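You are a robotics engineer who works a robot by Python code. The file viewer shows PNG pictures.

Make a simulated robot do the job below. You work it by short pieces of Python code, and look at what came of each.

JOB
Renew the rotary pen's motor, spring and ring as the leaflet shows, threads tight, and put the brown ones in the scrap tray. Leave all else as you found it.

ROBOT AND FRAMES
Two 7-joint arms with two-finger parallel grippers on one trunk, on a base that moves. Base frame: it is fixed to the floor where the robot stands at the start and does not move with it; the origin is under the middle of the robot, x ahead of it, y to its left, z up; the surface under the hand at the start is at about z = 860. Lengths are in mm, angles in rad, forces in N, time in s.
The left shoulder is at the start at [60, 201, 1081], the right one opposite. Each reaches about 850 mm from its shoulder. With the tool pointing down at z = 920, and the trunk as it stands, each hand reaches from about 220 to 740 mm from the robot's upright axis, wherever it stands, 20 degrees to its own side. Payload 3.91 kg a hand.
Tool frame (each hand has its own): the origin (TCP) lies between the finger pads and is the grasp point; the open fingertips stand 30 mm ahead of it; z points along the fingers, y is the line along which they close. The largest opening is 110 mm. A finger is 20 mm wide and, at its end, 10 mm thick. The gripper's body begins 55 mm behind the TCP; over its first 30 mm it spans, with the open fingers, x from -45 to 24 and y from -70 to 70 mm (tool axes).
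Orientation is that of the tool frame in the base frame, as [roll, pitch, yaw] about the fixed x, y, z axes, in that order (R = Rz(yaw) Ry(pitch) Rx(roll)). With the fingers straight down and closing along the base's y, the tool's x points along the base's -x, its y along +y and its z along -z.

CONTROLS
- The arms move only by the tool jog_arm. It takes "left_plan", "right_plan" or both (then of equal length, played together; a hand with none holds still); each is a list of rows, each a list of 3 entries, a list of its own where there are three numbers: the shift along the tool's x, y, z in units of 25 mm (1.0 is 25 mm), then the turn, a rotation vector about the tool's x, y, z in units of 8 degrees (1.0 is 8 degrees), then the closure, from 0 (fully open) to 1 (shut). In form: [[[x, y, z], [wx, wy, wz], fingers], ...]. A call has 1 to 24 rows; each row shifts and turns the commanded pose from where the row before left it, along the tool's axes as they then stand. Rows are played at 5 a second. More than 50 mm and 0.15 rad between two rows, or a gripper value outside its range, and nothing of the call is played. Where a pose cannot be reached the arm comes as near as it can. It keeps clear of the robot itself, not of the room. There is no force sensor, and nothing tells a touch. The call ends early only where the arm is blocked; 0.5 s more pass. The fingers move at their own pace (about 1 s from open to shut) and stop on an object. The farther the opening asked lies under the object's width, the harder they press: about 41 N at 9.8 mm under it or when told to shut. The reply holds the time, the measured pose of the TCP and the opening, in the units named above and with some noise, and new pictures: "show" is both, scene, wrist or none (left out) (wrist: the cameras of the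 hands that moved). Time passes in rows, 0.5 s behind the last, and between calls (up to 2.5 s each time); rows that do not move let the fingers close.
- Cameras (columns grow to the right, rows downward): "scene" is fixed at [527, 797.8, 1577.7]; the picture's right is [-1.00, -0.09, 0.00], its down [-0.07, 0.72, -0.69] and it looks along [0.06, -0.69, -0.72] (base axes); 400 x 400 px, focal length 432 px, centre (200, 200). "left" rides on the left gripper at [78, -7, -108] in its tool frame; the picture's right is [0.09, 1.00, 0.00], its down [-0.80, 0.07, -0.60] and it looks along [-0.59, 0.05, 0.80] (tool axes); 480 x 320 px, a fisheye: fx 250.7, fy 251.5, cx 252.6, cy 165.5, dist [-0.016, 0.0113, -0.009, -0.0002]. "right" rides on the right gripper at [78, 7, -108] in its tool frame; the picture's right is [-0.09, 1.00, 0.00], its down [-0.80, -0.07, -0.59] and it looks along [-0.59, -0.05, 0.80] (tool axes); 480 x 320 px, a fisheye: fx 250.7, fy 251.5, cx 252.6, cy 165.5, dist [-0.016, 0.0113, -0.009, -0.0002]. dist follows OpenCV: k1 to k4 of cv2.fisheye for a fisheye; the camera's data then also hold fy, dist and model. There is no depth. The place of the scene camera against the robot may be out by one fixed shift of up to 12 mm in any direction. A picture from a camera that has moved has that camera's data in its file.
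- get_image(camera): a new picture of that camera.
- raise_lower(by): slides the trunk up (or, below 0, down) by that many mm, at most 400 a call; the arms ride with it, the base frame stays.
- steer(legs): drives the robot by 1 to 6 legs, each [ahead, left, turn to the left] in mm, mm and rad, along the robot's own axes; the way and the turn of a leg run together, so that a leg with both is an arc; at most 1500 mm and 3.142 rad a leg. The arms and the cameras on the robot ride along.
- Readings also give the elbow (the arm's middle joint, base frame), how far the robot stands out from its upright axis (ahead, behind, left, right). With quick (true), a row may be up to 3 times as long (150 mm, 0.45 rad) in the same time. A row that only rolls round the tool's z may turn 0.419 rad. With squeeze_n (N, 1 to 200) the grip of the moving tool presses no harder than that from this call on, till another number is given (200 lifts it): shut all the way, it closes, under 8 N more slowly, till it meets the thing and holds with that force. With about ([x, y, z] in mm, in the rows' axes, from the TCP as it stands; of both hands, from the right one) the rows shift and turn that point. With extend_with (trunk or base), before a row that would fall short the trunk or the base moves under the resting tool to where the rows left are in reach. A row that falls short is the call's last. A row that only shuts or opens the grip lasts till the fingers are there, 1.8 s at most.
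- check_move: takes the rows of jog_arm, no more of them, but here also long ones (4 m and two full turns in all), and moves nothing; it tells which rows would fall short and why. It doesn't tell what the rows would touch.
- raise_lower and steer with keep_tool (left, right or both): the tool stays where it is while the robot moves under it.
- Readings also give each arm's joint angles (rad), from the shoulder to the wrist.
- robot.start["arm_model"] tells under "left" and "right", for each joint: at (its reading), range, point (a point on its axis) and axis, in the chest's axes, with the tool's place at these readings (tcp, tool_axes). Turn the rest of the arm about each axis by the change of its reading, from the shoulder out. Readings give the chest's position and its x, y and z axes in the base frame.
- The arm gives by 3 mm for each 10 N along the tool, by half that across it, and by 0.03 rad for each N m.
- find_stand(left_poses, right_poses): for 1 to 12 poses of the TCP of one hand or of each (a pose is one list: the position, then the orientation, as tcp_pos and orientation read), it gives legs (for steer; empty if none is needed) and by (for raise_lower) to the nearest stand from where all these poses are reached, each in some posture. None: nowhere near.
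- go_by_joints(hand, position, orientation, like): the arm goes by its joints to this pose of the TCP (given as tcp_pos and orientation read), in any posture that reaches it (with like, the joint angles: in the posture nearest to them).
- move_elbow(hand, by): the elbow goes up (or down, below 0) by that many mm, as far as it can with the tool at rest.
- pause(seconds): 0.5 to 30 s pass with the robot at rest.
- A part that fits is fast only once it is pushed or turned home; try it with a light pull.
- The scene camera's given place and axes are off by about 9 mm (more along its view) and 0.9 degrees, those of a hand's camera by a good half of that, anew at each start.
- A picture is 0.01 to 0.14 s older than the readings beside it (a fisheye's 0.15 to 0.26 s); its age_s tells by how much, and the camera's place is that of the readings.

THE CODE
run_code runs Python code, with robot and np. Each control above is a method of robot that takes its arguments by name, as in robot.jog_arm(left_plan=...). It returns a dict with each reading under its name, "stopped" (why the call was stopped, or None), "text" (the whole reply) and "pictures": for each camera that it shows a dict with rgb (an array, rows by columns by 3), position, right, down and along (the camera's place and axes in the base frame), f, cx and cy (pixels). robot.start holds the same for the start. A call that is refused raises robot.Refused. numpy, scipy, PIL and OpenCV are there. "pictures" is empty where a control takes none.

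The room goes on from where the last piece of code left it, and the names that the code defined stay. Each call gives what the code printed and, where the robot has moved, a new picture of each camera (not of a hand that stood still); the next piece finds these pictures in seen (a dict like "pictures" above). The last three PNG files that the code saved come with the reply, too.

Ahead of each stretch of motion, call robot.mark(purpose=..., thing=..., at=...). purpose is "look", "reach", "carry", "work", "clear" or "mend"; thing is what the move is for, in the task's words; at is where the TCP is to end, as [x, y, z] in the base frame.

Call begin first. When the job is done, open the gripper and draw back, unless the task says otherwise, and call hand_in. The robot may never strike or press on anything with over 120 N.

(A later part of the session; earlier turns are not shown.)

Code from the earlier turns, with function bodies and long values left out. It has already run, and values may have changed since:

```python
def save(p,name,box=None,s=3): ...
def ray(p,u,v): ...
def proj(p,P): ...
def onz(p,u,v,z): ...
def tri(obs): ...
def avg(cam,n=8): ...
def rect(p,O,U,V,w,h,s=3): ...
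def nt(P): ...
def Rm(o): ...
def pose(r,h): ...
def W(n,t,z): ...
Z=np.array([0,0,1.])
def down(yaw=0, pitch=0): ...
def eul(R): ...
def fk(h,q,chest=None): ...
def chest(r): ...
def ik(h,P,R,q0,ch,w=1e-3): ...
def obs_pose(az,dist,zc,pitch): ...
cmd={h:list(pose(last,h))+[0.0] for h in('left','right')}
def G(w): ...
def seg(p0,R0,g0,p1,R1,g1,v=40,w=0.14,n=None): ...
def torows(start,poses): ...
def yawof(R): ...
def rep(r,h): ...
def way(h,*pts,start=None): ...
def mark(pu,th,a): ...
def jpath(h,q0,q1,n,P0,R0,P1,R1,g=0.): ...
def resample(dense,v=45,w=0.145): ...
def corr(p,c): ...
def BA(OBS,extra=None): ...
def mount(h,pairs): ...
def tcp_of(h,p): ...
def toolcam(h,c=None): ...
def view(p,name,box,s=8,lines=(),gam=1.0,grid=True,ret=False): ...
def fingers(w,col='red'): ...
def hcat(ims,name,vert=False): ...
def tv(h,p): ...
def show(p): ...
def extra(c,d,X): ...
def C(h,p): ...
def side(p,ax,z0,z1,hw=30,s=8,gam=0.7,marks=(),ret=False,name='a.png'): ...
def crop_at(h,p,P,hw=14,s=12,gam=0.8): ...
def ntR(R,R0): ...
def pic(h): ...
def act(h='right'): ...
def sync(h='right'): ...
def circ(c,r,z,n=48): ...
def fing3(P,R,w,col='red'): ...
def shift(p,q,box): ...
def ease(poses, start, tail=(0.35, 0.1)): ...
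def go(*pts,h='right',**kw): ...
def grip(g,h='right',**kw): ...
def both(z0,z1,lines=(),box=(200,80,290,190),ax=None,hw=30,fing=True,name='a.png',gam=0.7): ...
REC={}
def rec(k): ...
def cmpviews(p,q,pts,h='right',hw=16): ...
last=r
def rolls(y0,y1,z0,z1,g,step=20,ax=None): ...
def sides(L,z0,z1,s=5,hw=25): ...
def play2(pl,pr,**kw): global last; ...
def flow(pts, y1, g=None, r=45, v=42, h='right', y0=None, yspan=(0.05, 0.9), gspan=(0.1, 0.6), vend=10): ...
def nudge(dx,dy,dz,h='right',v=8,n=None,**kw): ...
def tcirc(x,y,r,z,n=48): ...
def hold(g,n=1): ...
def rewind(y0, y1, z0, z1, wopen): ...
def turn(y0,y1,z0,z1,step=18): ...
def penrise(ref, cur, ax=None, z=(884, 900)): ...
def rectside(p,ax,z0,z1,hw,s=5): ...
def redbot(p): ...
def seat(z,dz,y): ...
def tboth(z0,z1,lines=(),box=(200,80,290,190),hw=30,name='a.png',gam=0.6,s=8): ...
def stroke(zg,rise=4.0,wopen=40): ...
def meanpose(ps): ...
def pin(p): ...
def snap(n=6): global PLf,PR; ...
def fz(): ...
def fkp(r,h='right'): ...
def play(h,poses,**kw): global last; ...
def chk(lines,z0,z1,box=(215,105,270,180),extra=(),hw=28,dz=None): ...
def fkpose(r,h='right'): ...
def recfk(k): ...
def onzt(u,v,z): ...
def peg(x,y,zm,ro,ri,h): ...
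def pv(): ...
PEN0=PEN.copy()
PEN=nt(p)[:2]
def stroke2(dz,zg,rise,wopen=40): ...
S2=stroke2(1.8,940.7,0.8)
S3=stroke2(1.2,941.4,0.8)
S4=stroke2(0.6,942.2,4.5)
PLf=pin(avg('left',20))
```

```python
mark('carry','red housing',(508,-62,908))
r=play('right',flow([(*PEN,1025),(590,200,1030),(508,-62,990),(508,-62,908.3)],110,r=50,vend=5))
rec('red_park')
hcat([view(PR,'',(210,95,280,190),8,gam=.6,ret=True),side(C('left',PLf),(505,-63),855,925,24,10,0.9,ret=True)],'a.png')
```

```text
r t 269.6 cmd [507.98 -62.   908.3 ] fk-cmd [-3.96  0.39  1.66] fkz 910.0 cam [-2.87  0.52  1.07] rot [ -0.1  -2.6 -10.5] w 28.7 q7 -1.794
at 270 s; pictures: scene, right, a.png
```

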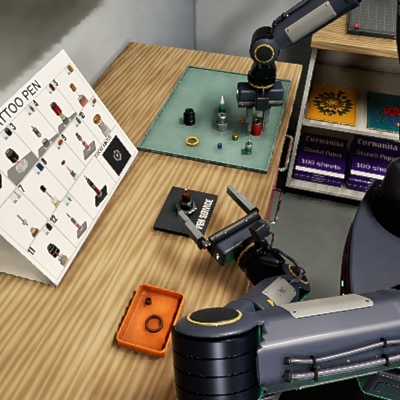

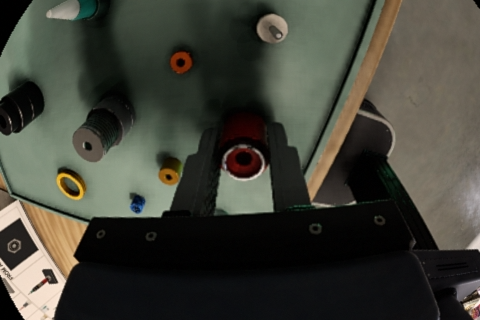

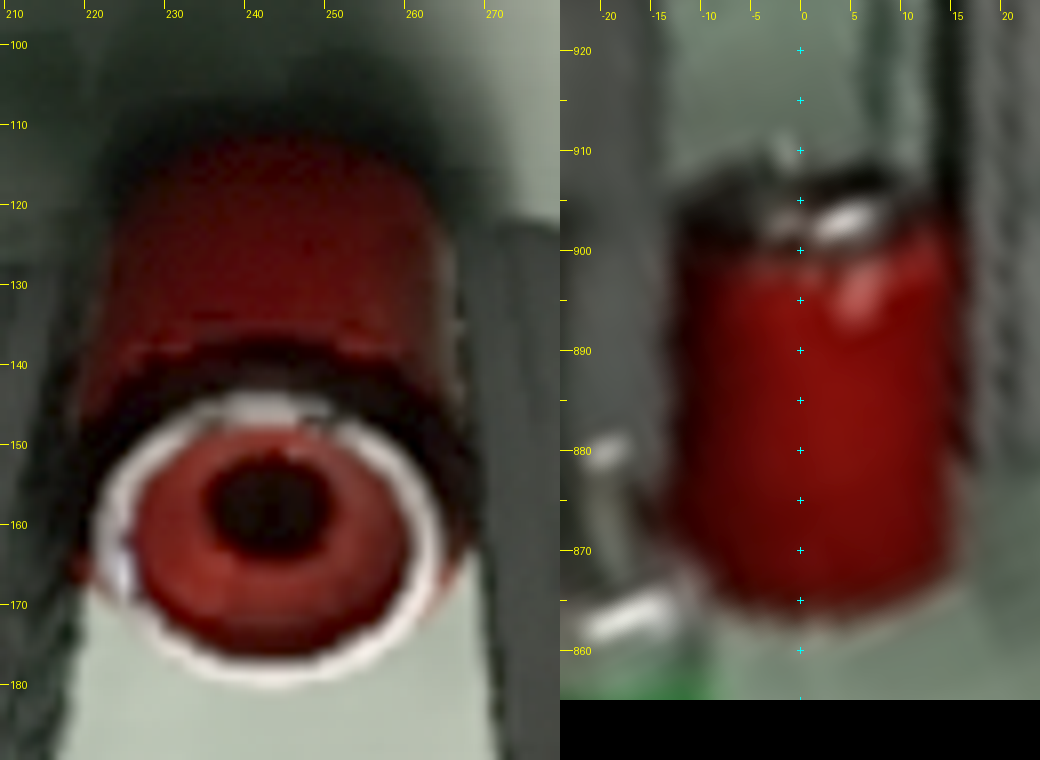

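```python
mark('clear','red housing',(508,-62,965))
c=cmd['right']; r=play('right',[(c[0]-1.2*Z,c[1],1.0),(c[0]-1.2*Z,c[1],1.0),(c[0]-1.2*Z,c[1],G(42))]); rec('red_rel')
PEN=PEN0.copy()
mark('reach','brown motor',(596.3,267.4,941))
r=play('right',flow([(508,-62,1025),(596.3,267.4,1040),(596.3,267.4,941)],10,g=G(32),r=45,yspan=(0.15,0.85),gspan=(0.3,0),vend=7))
snap()
zt=fkp(last)[2]-1
chk([(tcirc(0,0,8.5,zt-929.5),'yellow'),(tcirc(0,0,1.5,zt-941),'yellow'),(tcirc(0,0,12.5,zt-904.5),'yellow')],880,950,box=(215,105,270,180),dz=zt-941)
```

```text
r t 271.6 cmd [507.98 -62.   907.1 ] fk-cmd [-4.16  1.17  0.39] fkz 907.5 cam [-2.63  1.64 -0.67] rot [ 0.2 -1.6 -8.8] w 42.8 q7 -1.791 
r t 275.7 cmd [596.28 267.39 941.  ] fk-cmd [-1.4  -1.46  1.96] fkz 943.0 cam [ 1.15 -0.66  0.2 ] rot [ 1.6 -1.1 -4.7] w 31.7 q7 0.539
at 276 s; pictures: scene, right, a.png
```

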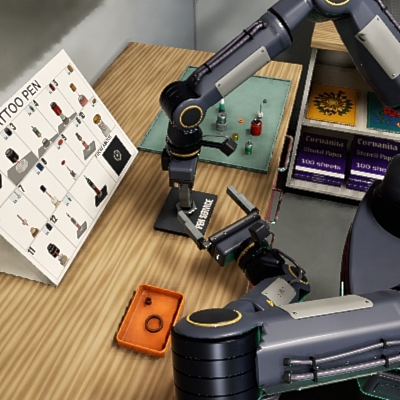

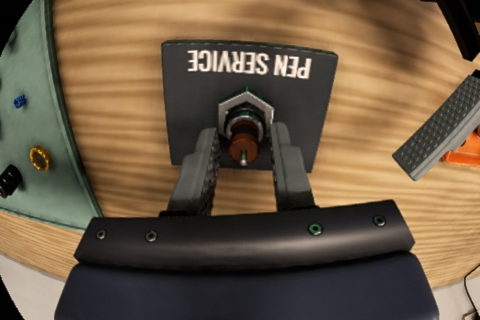

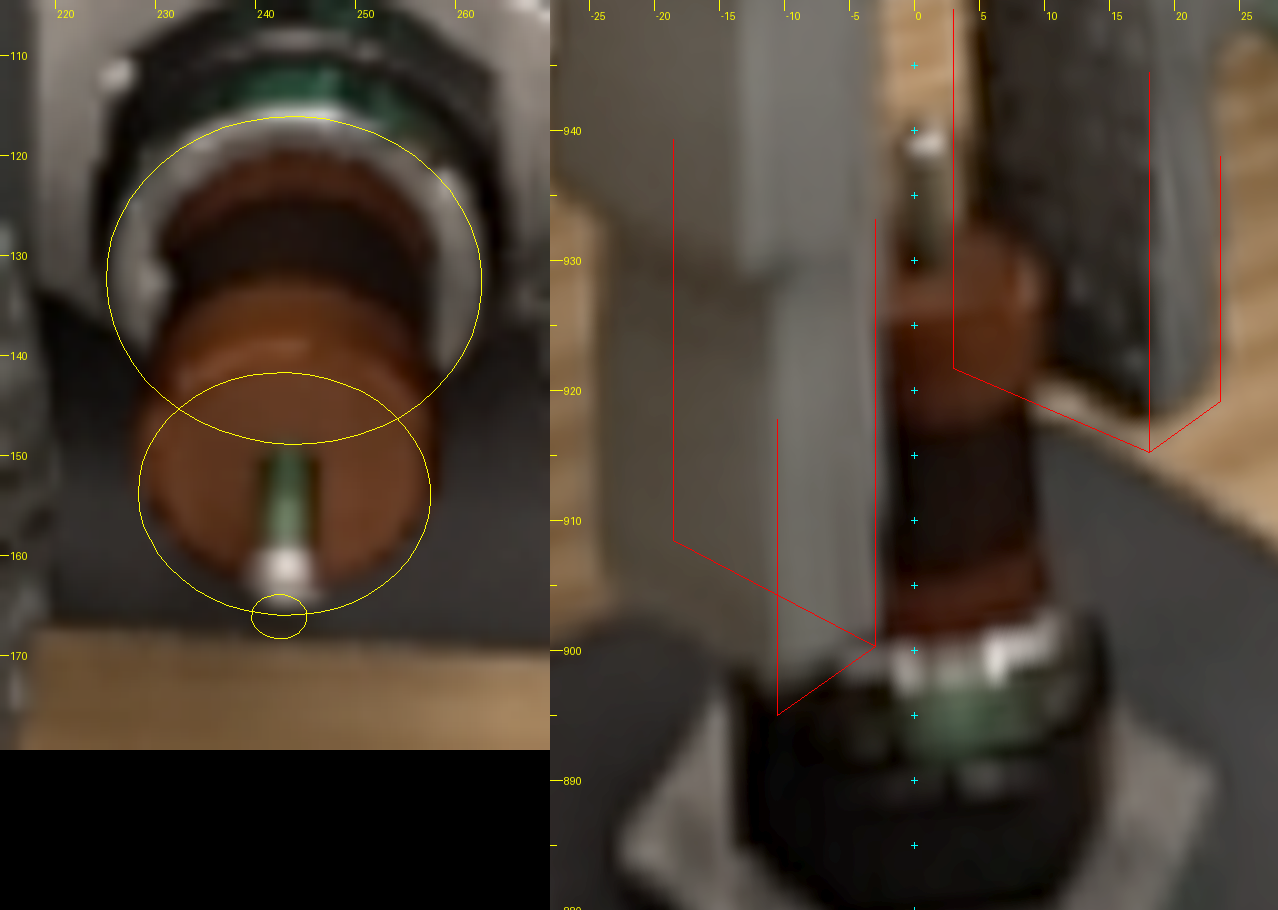

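```python
mark('work','brown motor',(596.3,267.4,965))
r=grip(1.0,squeeze_n=30); rec('mot_grip')
r=go(dict(d=(0,0,4.5),n=2)); rec('mot_mid')
hcat([side(C('left',x),PEN,872,945,20,11,0.5,ret=True) for x in(REC['mot_grip']['L'],PLf)]+[view(x,'',(220,100,268,175),10,gam=.6,ret=True) for x in(REC['mot_grip']['R'],PR)],'a.png')
```

```text
r t 278.2 cmd [596.28 267.39 941.  ] fk-cmd [-1.81 -2.02  1.91] fkz 942.9 cam [ 0.31 -0.75  0.64] rot [  0.7  -3.9 -13. ] w 16.3 q7 0.548 
r t 279.2 cmd [596.28 267.39 945.5 ] fk-cmd [-1.72 -0.85  2.2 ] fkz 947.7 cam [1.27 0.44 0.42] rot [  2.1  -6.  -13.7] w 16.3 q7 0.548
at 279 s; pictures: scene, right, a.png
```

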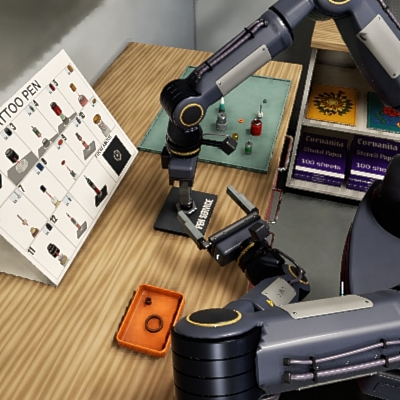

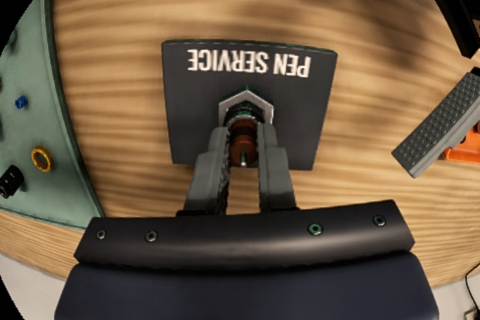

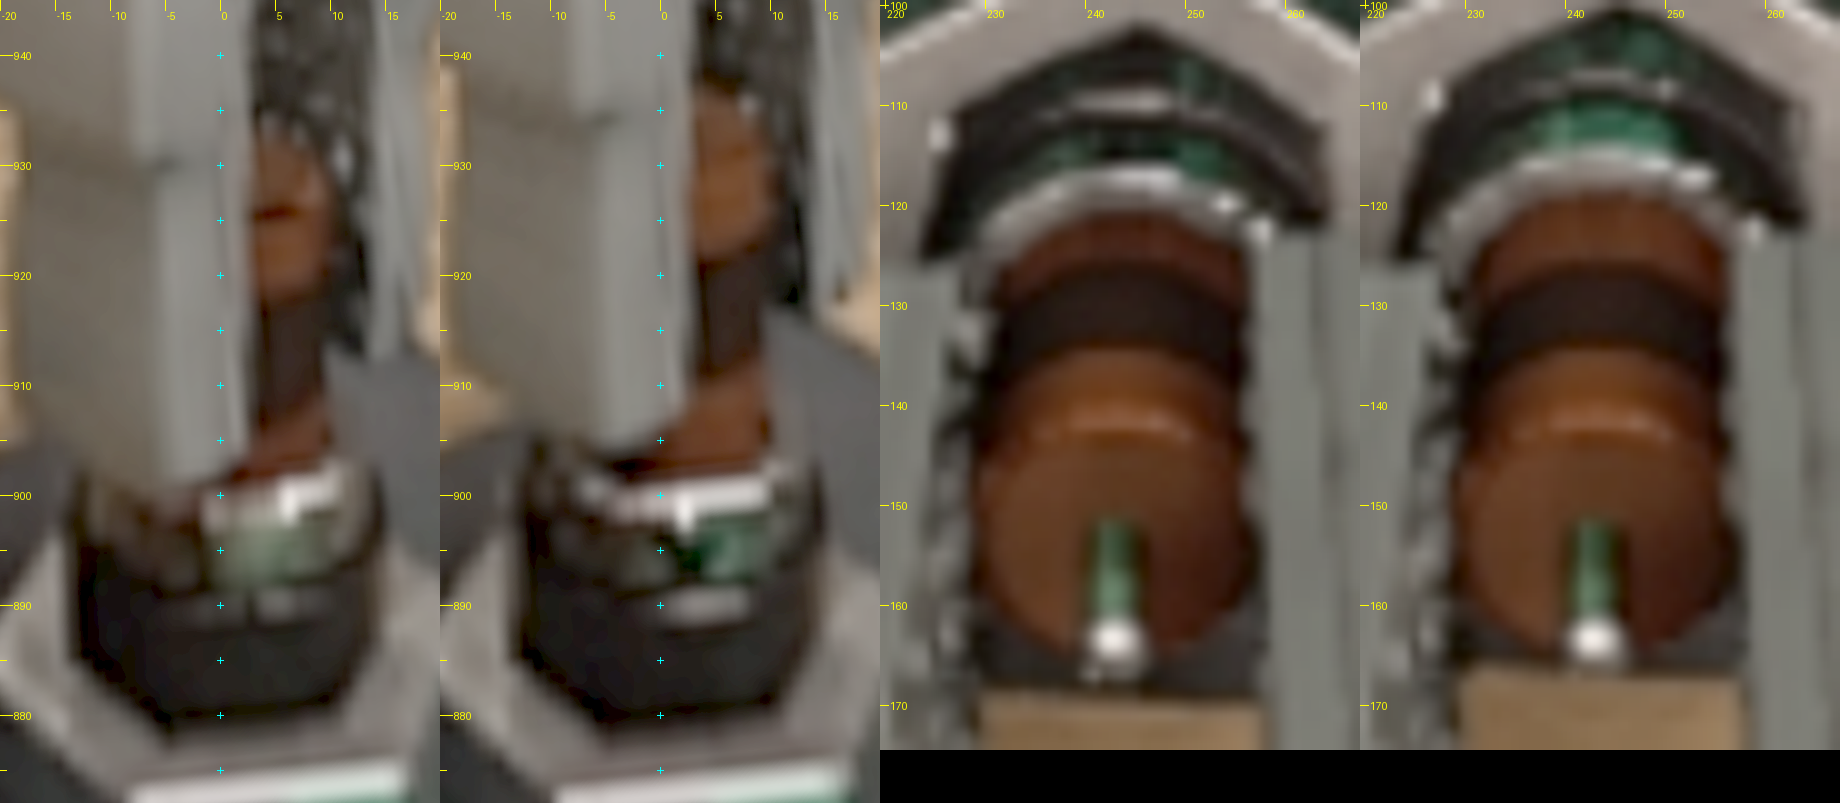

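```python
mark('carry','brown motor',(560,505,905))
r=go(dict(d=(0,0,16),v=6)); rec('mot_out')
PLf=pin(avg('left',20))
hcat([side(C('left',PLf),PEN,872,965,20,10,0.5,ret=True),view(PR,'',(220,92,268,175),11,gam=.55,ret=True),view(REC['cam_park']['R'],'',(305,55,365,115),13,gam=.8,ret=True)],'a.png')
```

```text
r t 280.3 cmd [596.28 267.39 961.5 ] fk-cmd [-1.66 -0.77  1.54] fkz 963.0 cam [ 0.19 -1.04  0.45] rot [  1.4  -6.3 -12.7] w 16.3 q7 0.539
at 280 s; pictures: scene, right, a.png
```

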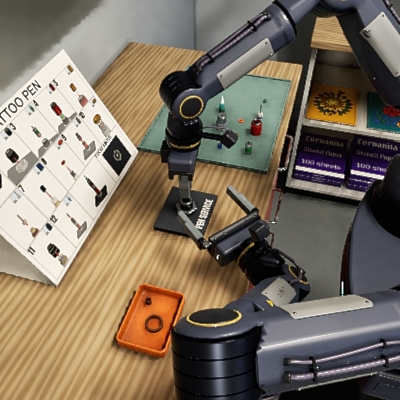

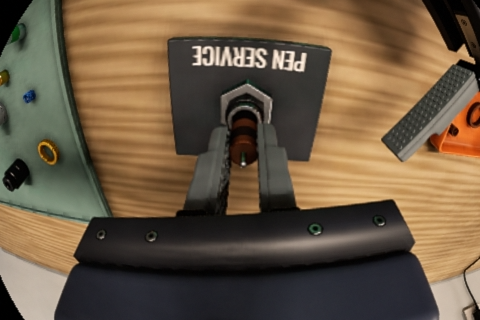

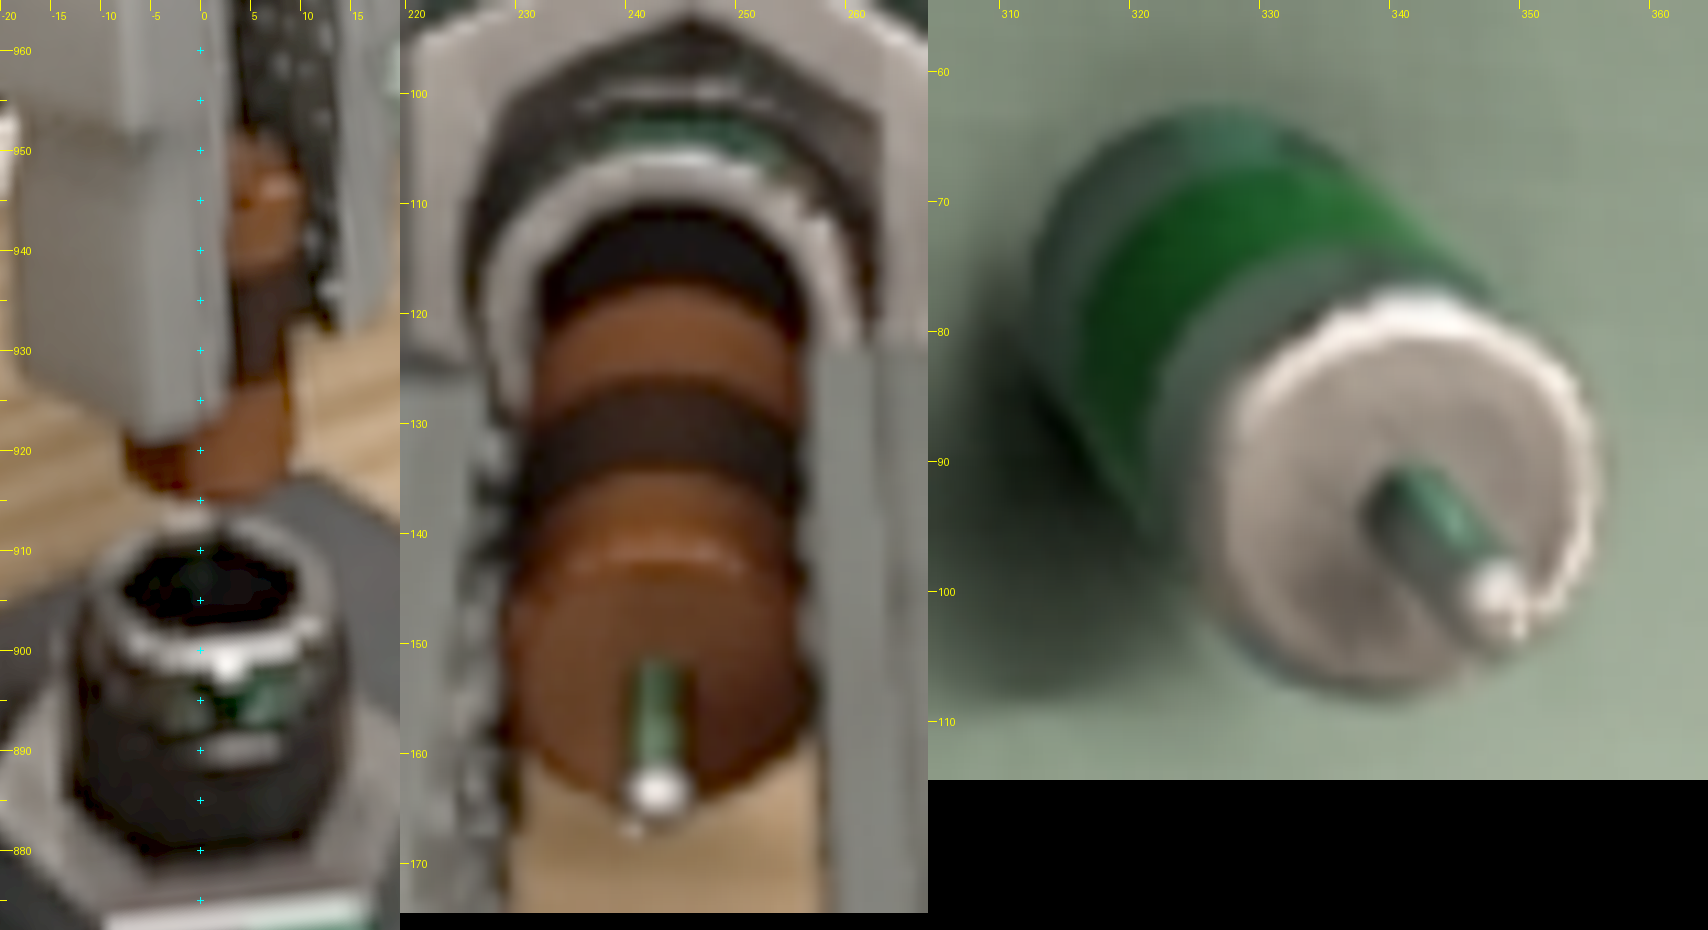

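```python
pr=flow([(596.3,267.4,1060),(562,506,1060),(562,506,907.5)],-90,r=45,yspan=(0.15,0.75),vend=6)
r=play('right',pr); rec('oldmot_park')
view(PR,'a.png',(180,70,310,190),7,gam=.7)
```

```text
r t 285.0 cmd [561.98 505.98 907.5 ] fk-cmd [ 0.56 -0.6   4.25] fkz 911.7 cam [1.53 0.04 1.7 ] rot [ 5.1 -8.  -7.7] w 16.3 q7 2.438
at 285 s; pictures: scene, right, a.png
```

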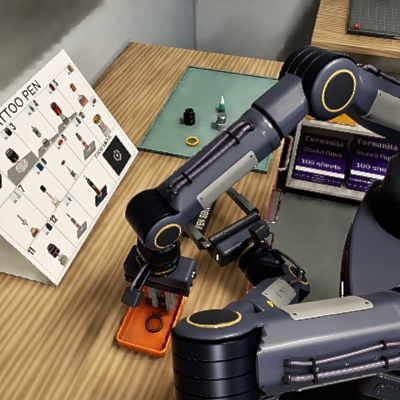

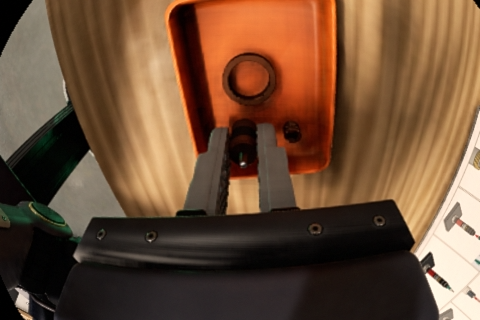

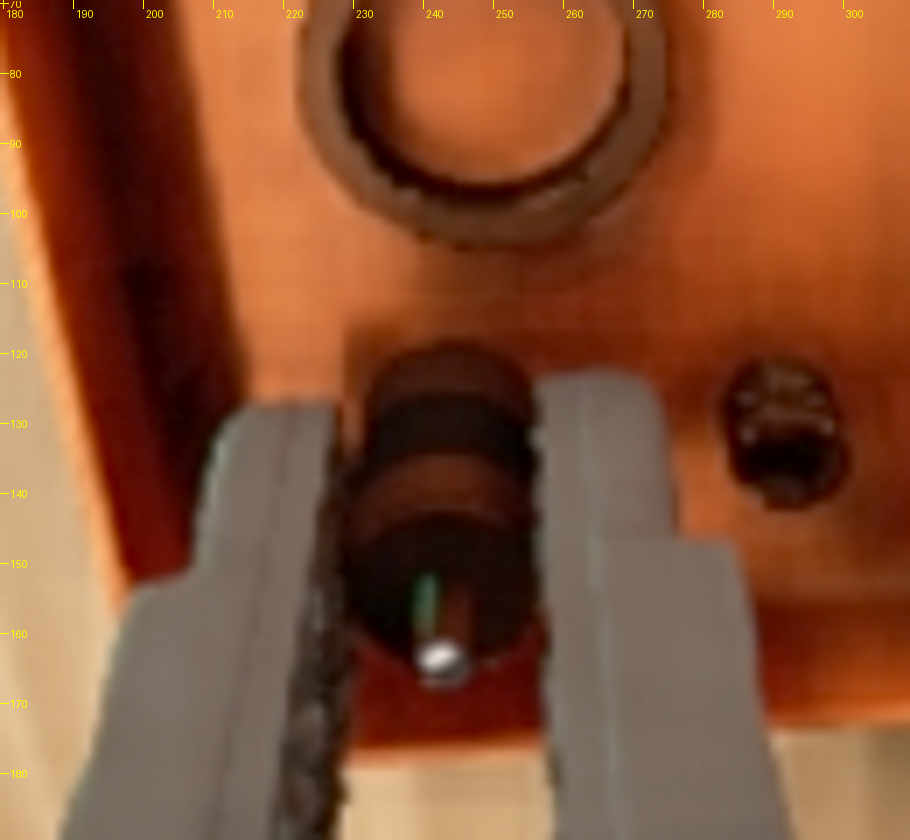

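```python
P,R=recfk('cam_park')
NEW={}
for k,(u,v,zt) in dict(motor=(341,92.5,6.7),motor_b=(326.5,77,37),spring=(306,181,26)).items():
    NEW[k]=nt(P+R@onzt(u,v,zt)); print(k,NEW[k])
P,R=recfk('red_park')
for k,(u,v,zt) in dict(spring2=(137,206,31),ring=(69.5,185,35.5)).items():
    NEW[k]=nt(P+R@onzt(u,v,zt)); print(k,NEW[k])
mark('clear','brown motor',(562,506,960))
c=cmd['right']; r=play('right',[(c[0]-1.5*Z,c[1],1.0),(c[0]-1.5*Z,c[1],1.0),(c[0]-1.5*Z,c[1],G(25))]); rec('oldmot_rel')
tg=NEW['motor'][:2]+[3.2,1.0]
mark('reach','new motor',(*tg,911))
r=play('right',flow([(562,506,1075),(590,300,1075),(tg[0]+10,120,1010),(*tg,990),(*tg,911)],10,g=G(34),r=50,yspan=(0.2,0.85),gspan=(0.25,0),vend=7))
snap()
hcat([view(REC['oldmot_rel']['R'],'',(215,105,270,180),10,gam=.6,ret=True),view(tv('right',PR),'',(215,105,270,180),10,[(tcirc(0,0,8.5,fkp(last)[2]-867.7-30.3),'yellow'),(tcirc(0,0,8.5,fkp(last)[2]-867.7),'yellow')],.7,ret=True),view(REC['mot_out']['R'],'',(215,105,270,180),10,gam=.6,ret=True)],'a.png')
```

```text
motor [504.83  26.4  897.66]
motor_b [505.92  27.43 867.37]
spring [578.7   26.05 878.65]
spring2 [579.47  24.53 879.15]
ring [654.99  25.54 874.85]
r t 286.1 cmd [561.98 505.98 906.  ] fk-cmd [ 1.13 -1.46  4.07] fkz 910.1 cam [1.56 0.24 0.64] rot [ 1.4 -6.7 -7.2] w 24.8 q7 2.436 
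r t 290.7 cmd [508.02  27.4  911.  ] fk-cmd [-3.91 -0.23  0.48] fkz 911.5 cam [-1.76  0.03 -1.6 ] rot [ 3.6 -5.2 -9.8] w 33.6 q7 0.077
at 291 s; pictures: scene, right, a.png
```

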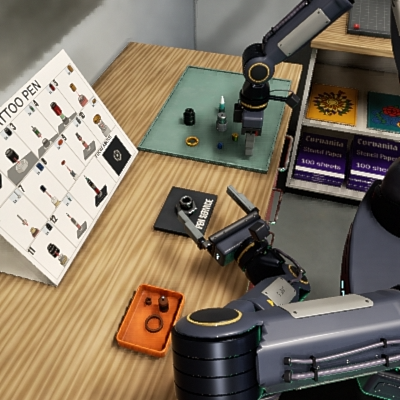

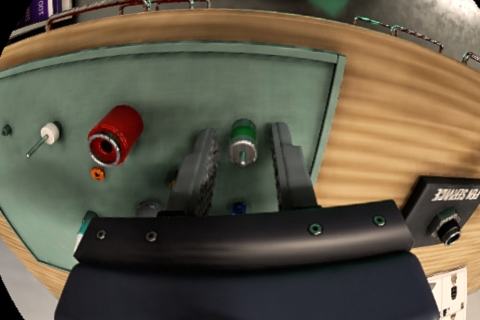

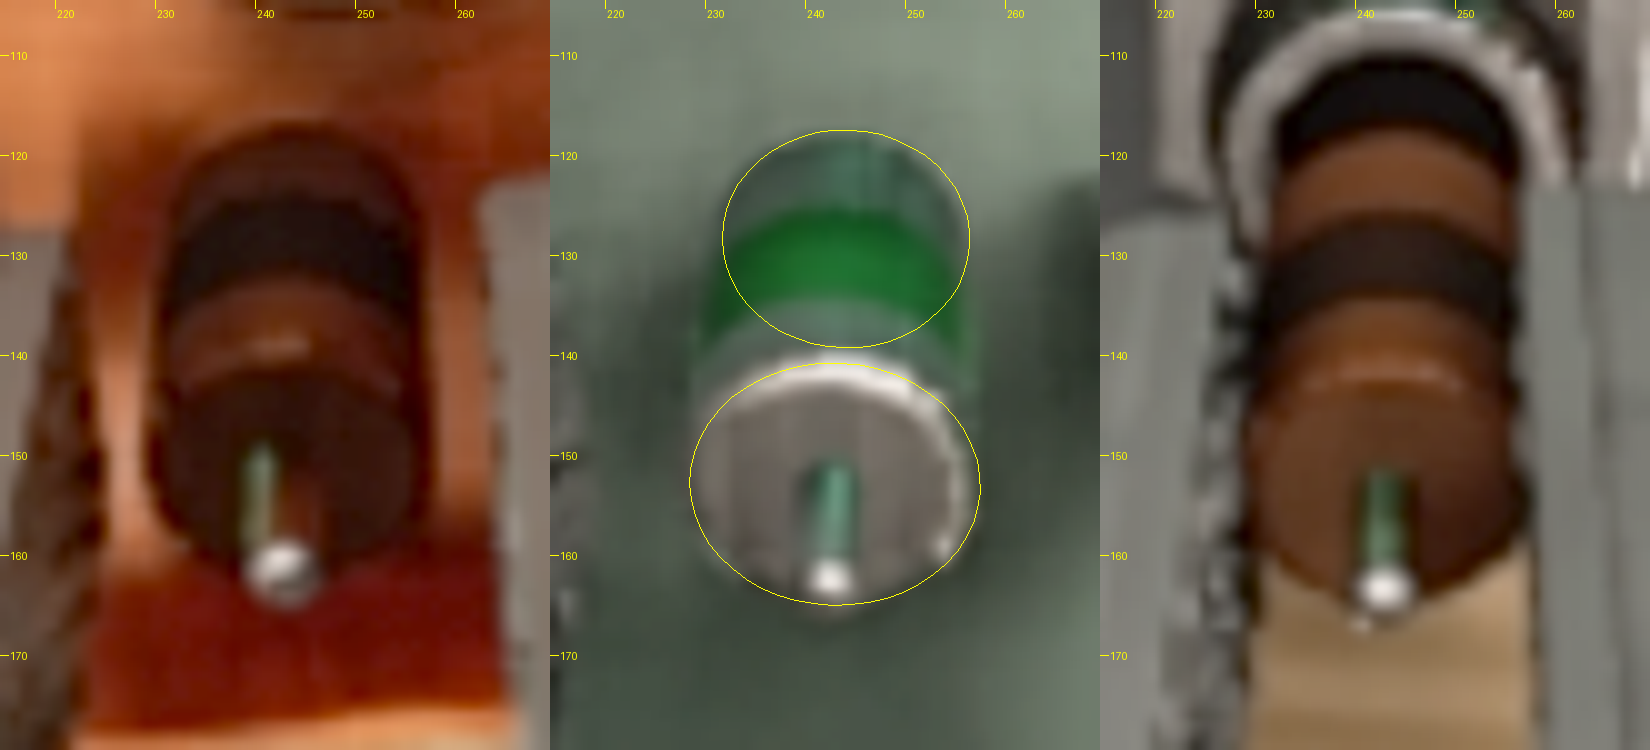

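```python
mark('carry','new motor',(596.3,267.4,941))
r=grip(1.0,squeeze_n=30); rec('nm_grip')
p=nt(cmd['right'][0])
r=play('right',flow([(p[0],p[1],1030),(596.3,267.4,1045),(596.3,267.4,956)],10,r=50,vend=6))
snap(10)
def cmp(k,z0,z1,box=(220,92,268,175),hw=18,gam=.55,s=None):
    s=s or min(11,int(900/(box[3]-box[1]))); s2=min(13,int(900/(z1-z0)))
    print('ref fk',nt(recfk(k)[0]),'now',fkp(last))
    hcat([view(REC[k]['R'],'',box,s,gam=gam,ret=True),view(PR,'',box,s,gam=gam,ret=True)]+[side(C('left',x),PEN,z0,z1,hw,s2,gam,ret=True) for x in(REC[k]['L'],PLf)],'a.png')
cmp('mot_out',885,955)
```

```text
r t 292.8 cmd [508.02  27.4  911.  ] fk-cmd [-3.33  0.52  1.12] fkz 912.1 cam [-2.88 -0.79  0.4 ] rot [-0.3 -1.3 -7.4] w 16.6 q7 0.08 
r t 295.9 cmd [596.28 267.39 956.  ] fk-cmd [-2.64 -0.21  0.64] fkz 956.6 cam [ 0.69 -0.34  0.23] rot [-2.2 -1.1 -9.1] w 16.6 q7 0.529 
ref fk [594.63 266.62 963.04] now [593.64 267.18 956.64]
at 296 s; pictures: scene, right, a.png
```

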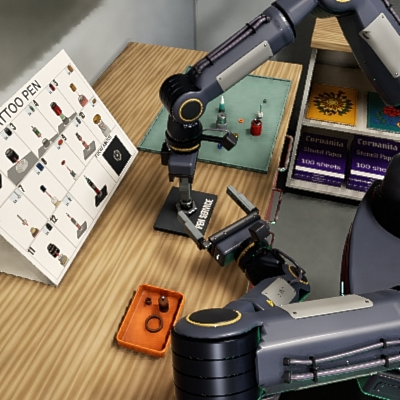

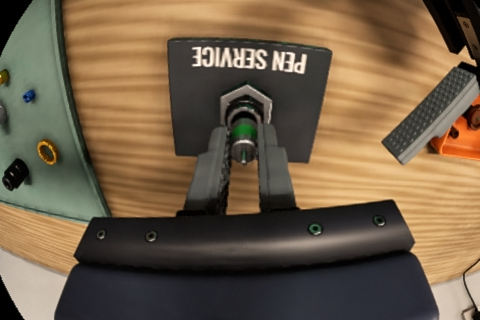

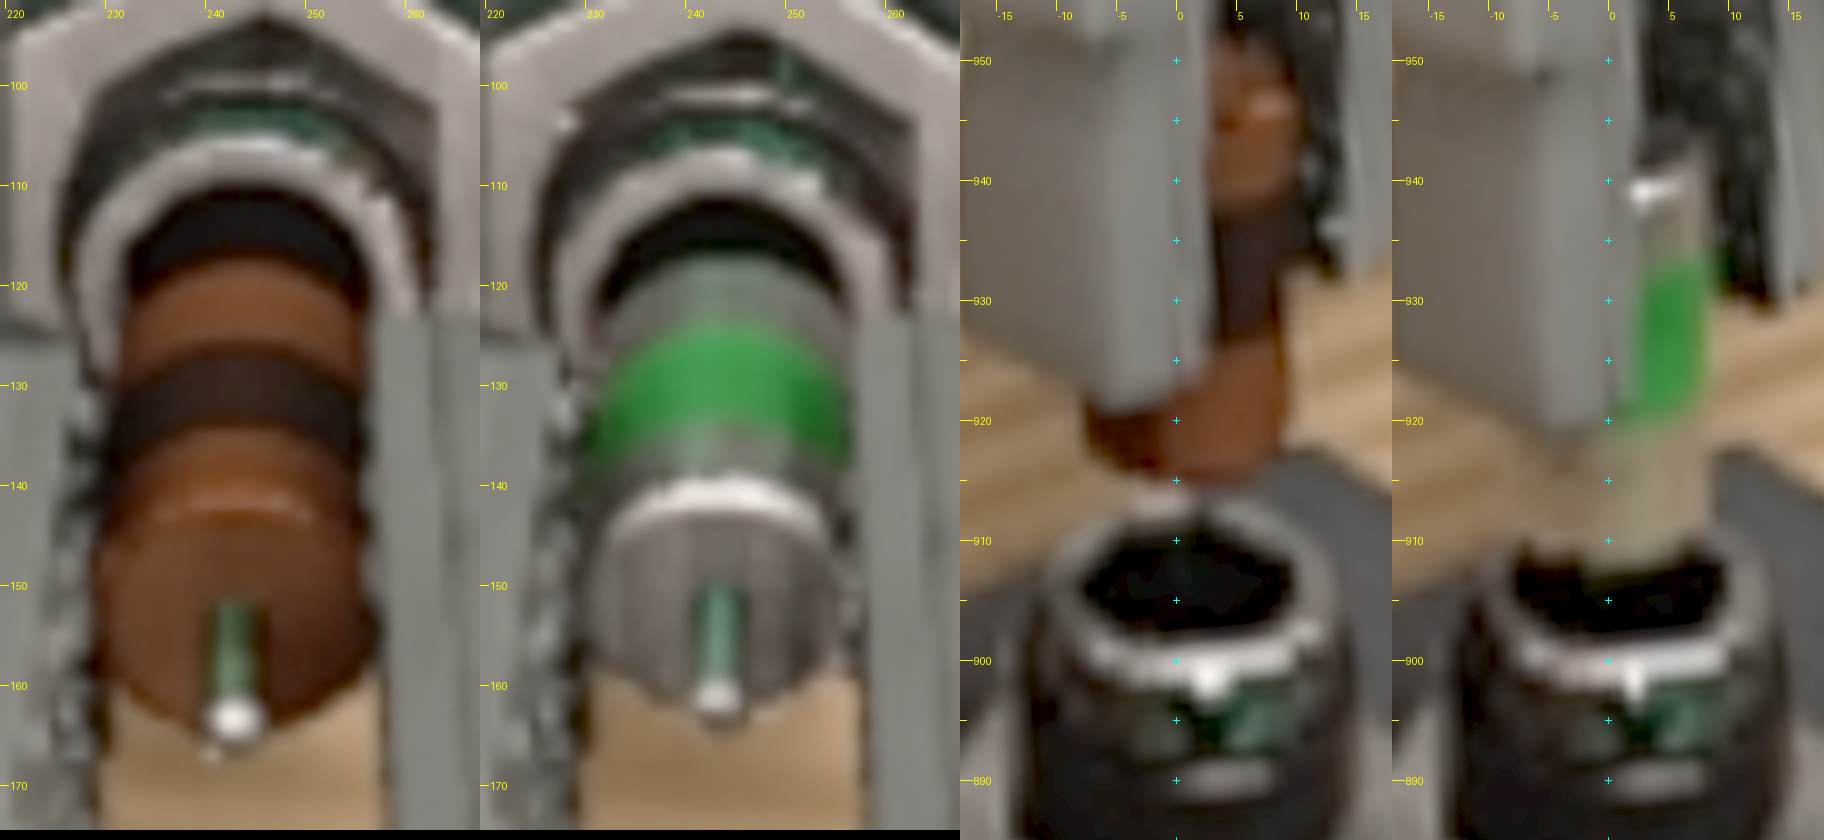

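```python
r=nudge(1.1,0,-3.5,n=2); snap(10); cmp('mot_out',885,955)
```

```text
r t 296.8 cmd [595.18 267.19 952.5 ] fk-cmd [-1.53 -0.51  1.47] fkz 954.0 cam [ 0.73 -1.3   0.5 ] rot [-0.7 -3.2 -8.4] w 16.6 q7 0.529 
ref fk [594.63 266.62 963.04] now [593.65 266.68 953.97]
at 297 s; pictures: scene, right, a.png
```

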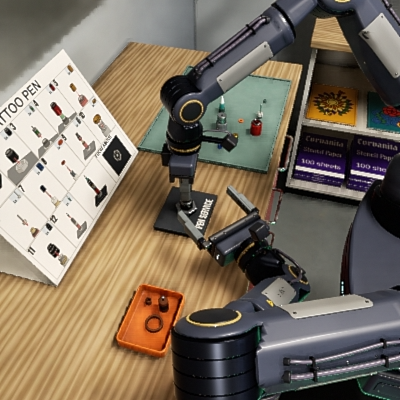

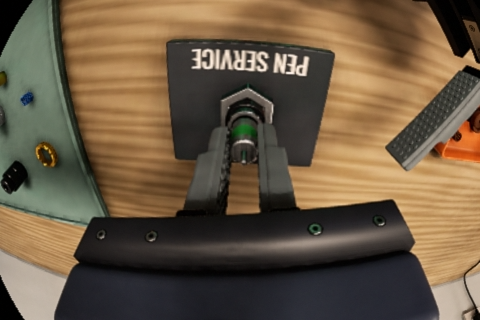

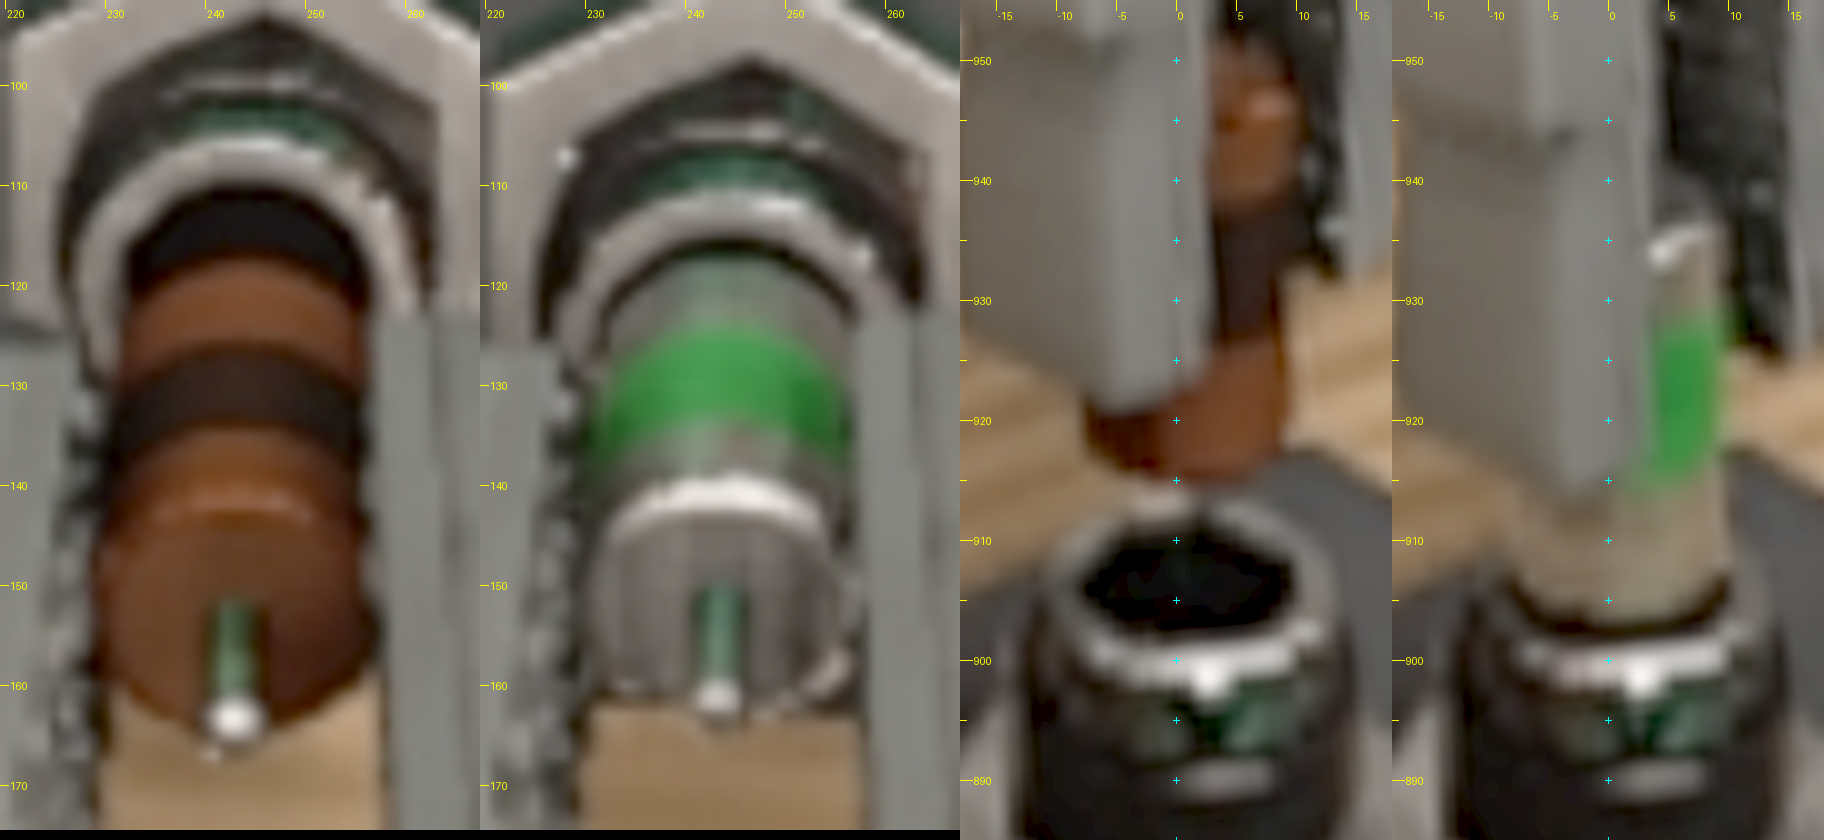

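```python
mark('work','new motor',(595.2,267.5,941))
r=nudge(0,0.3,-11.5,v=3); snap(10); cmp('mot_grip',880,950,box=(220,97,268,175))
```

```text
r t 298.1 cmd [595.11 267.48 941.  ] fk-cmd [-1.7  -1.06  3.91] fkz 944.9 cam [ 0.19 -1.47  4.99] rot [-2.1 -1.7 -9.9] w 16.6 q7 0.534 
ref fk [594.47 265.37 942.91] now [593.41 266.42 944.91]
at 298 s; pictures: scene, right, a.png
```

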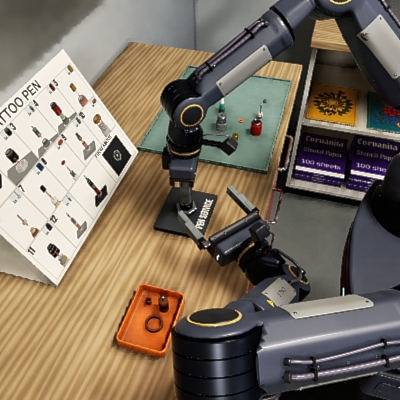

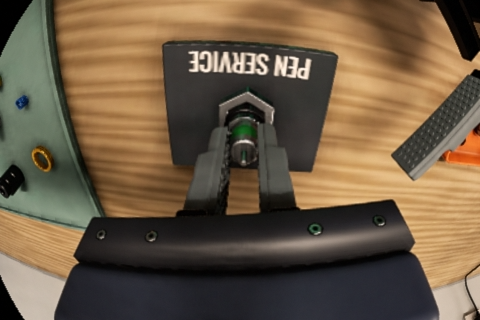

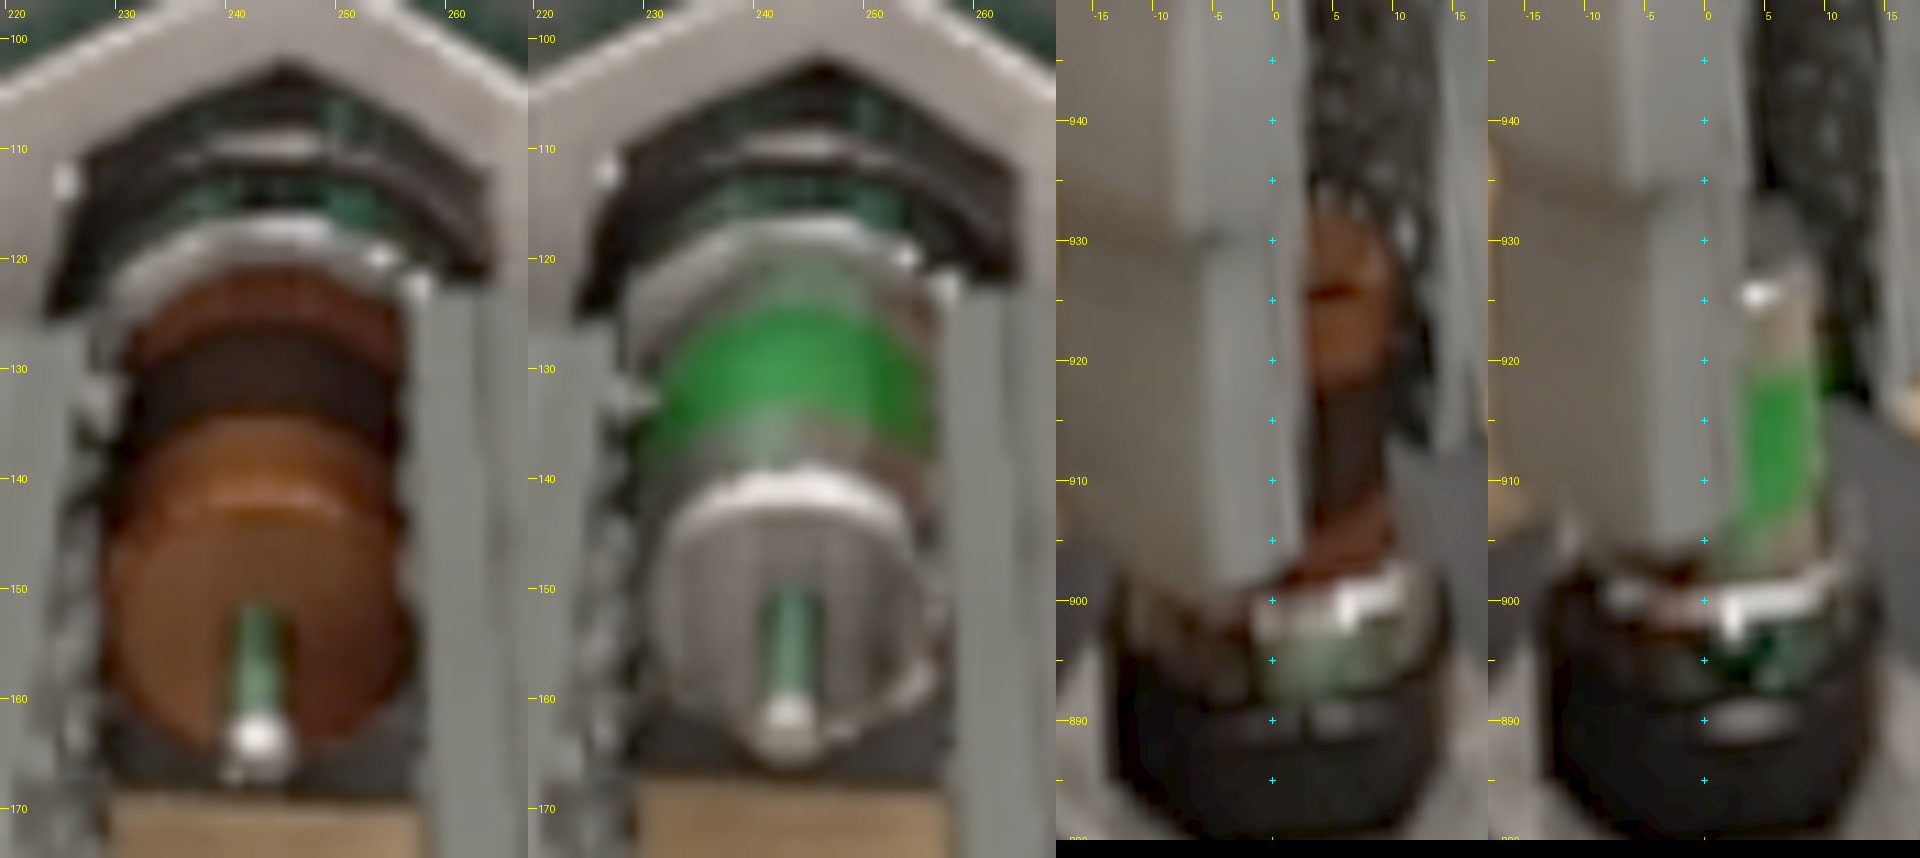

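```python
mark('clear','new motor',(595.1,267.5,1000))
c=cmd['right']; r=play('right',[(c[0]+2*Z,c[1],1.0),(c[0]+2*Z,c[1],G(34))]); rec('nm_rel')
mark('reach','red housing',(508,-62,909))
r=play('right',flow([(595.1,267.5,1040),(508,-62,1025),(508,-62,909)],110,g=G(44),r=45,yspan=(0.15,0.85),gspan=(0.2,0),vend=7),squeeze_n=200)
snap()
hcat([view(REC['red_park']['R'],'',(210,100,280,190),8,gam=.6,ret=True),view(PR,'',(210,100,280,190),8,gam=.6,ret=True)]+[side(C('left',x),PEN,875,950,17,10,0.55,ret=True) for x in(REC['red_out']['L'],PLf)],'a.png')
print(nt(recfk('red_park')[0]),fkp(last))
```

```text
r t 299.0 cmd [595.11 267.48 943.  ] fk-cmd [-1.21 -1.52  0.94] fkz 943.9 cam [-1.31 -1.34  0.71] rot [-2.9 -4.  -9.5] w 33.8 q7 0.534 
r t 303.7 cmd [507.98 -62.   909.  ] fk-cmd [-4.11  0.47  1.37] fkz 910.4 cam [-2.07 -0.7  -0.6 ] rot [ 0.5 -6.2 -8.9] w 43.5 q7 -1.808 
[504.02 -61.61 909.96] [503.87 -61.53 910.37]
at 304 s; pictures: scene, right, a.png
```

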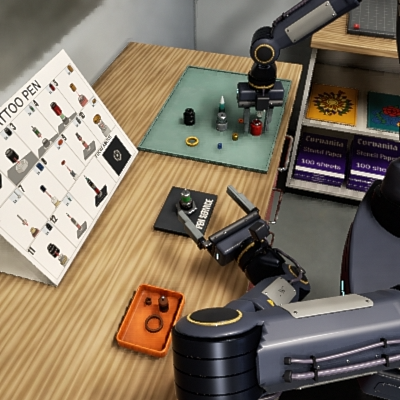

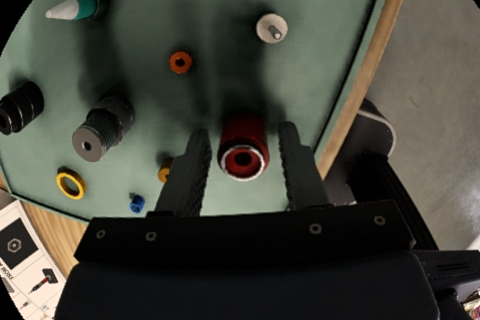

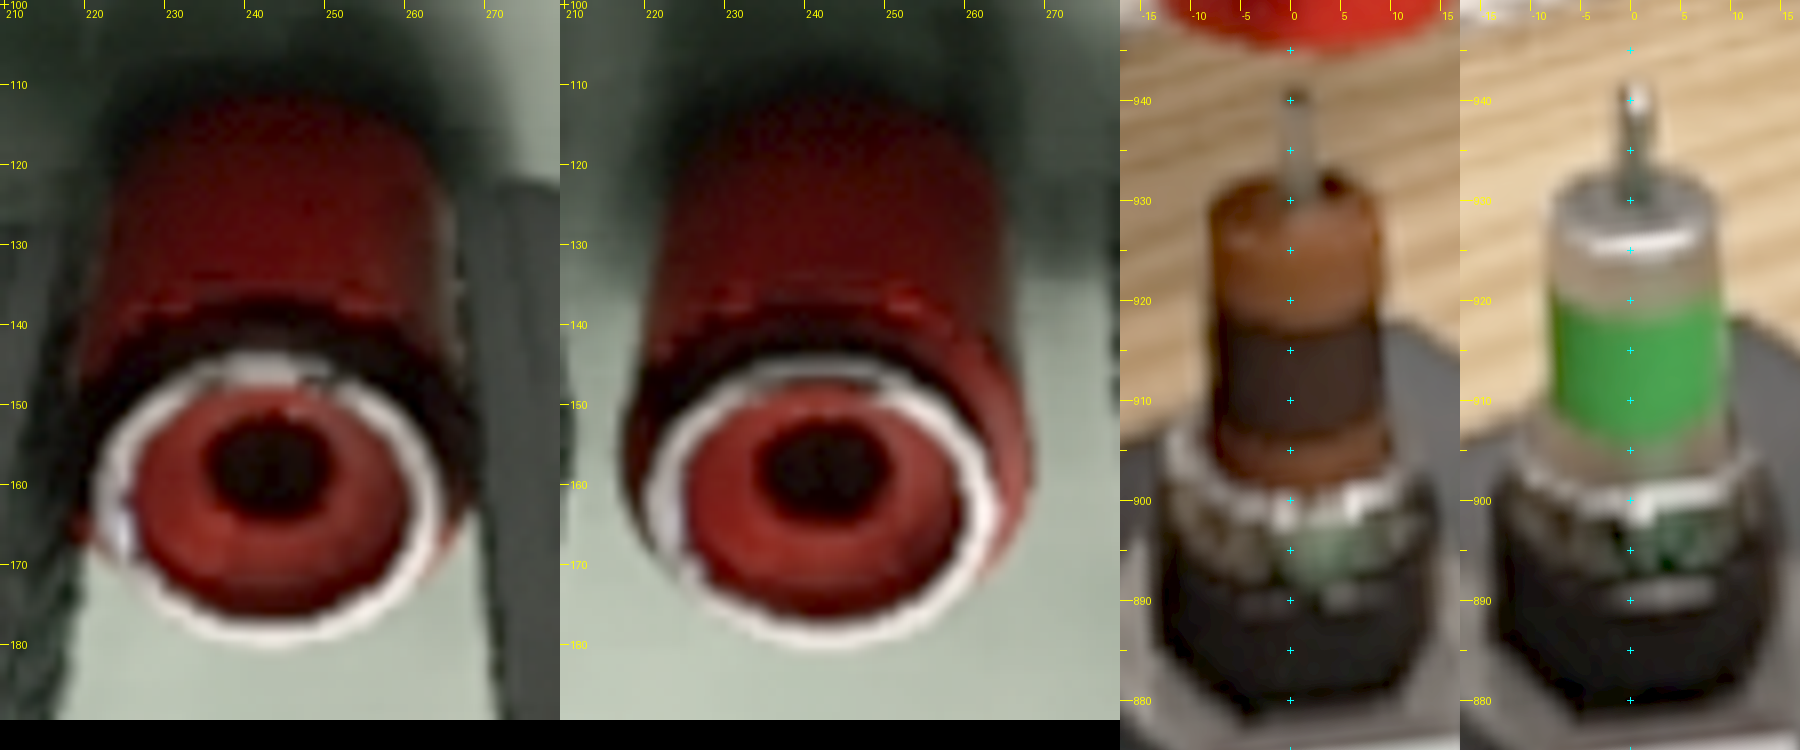

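```python
mark('carry','red housing',(597,267.8,945))
r=grip(1.0); rec('red_regrip')
r=play('right',flow([(508,-62,1035),(597.0,267.8,1050),(597.0,267.8,980)],205,r=42,yspan=(0.1,0.85),vend=6))
snap(10); cmp('red_out',885,965,box=(210,80,280,190),hw=19)
```

```text
r t 304.7 cmd [507.98 -62.   909.  ] fk-cmd [-4.33  1.08  1.49] fkz 910.5 cam [-3.78  1.17  0.11] rot [ 1.8 -4.4 -9.2] w 28.7 q7 -1.808 
r t 308.5 cmd [596.98 267.79 980.  ] fk-cmd [-2.4  -0.45  2.65] fkz 982.6 cam [0.08 0.45 2.04] rot [ 0.8 -2.2 -5.5] w 28.7 q7 -2.676 
ref fk [594.66 266.5  992.6 ] now [594.58 267.34 982.65]
at 309 s; pictures: scene, right, a.png
```

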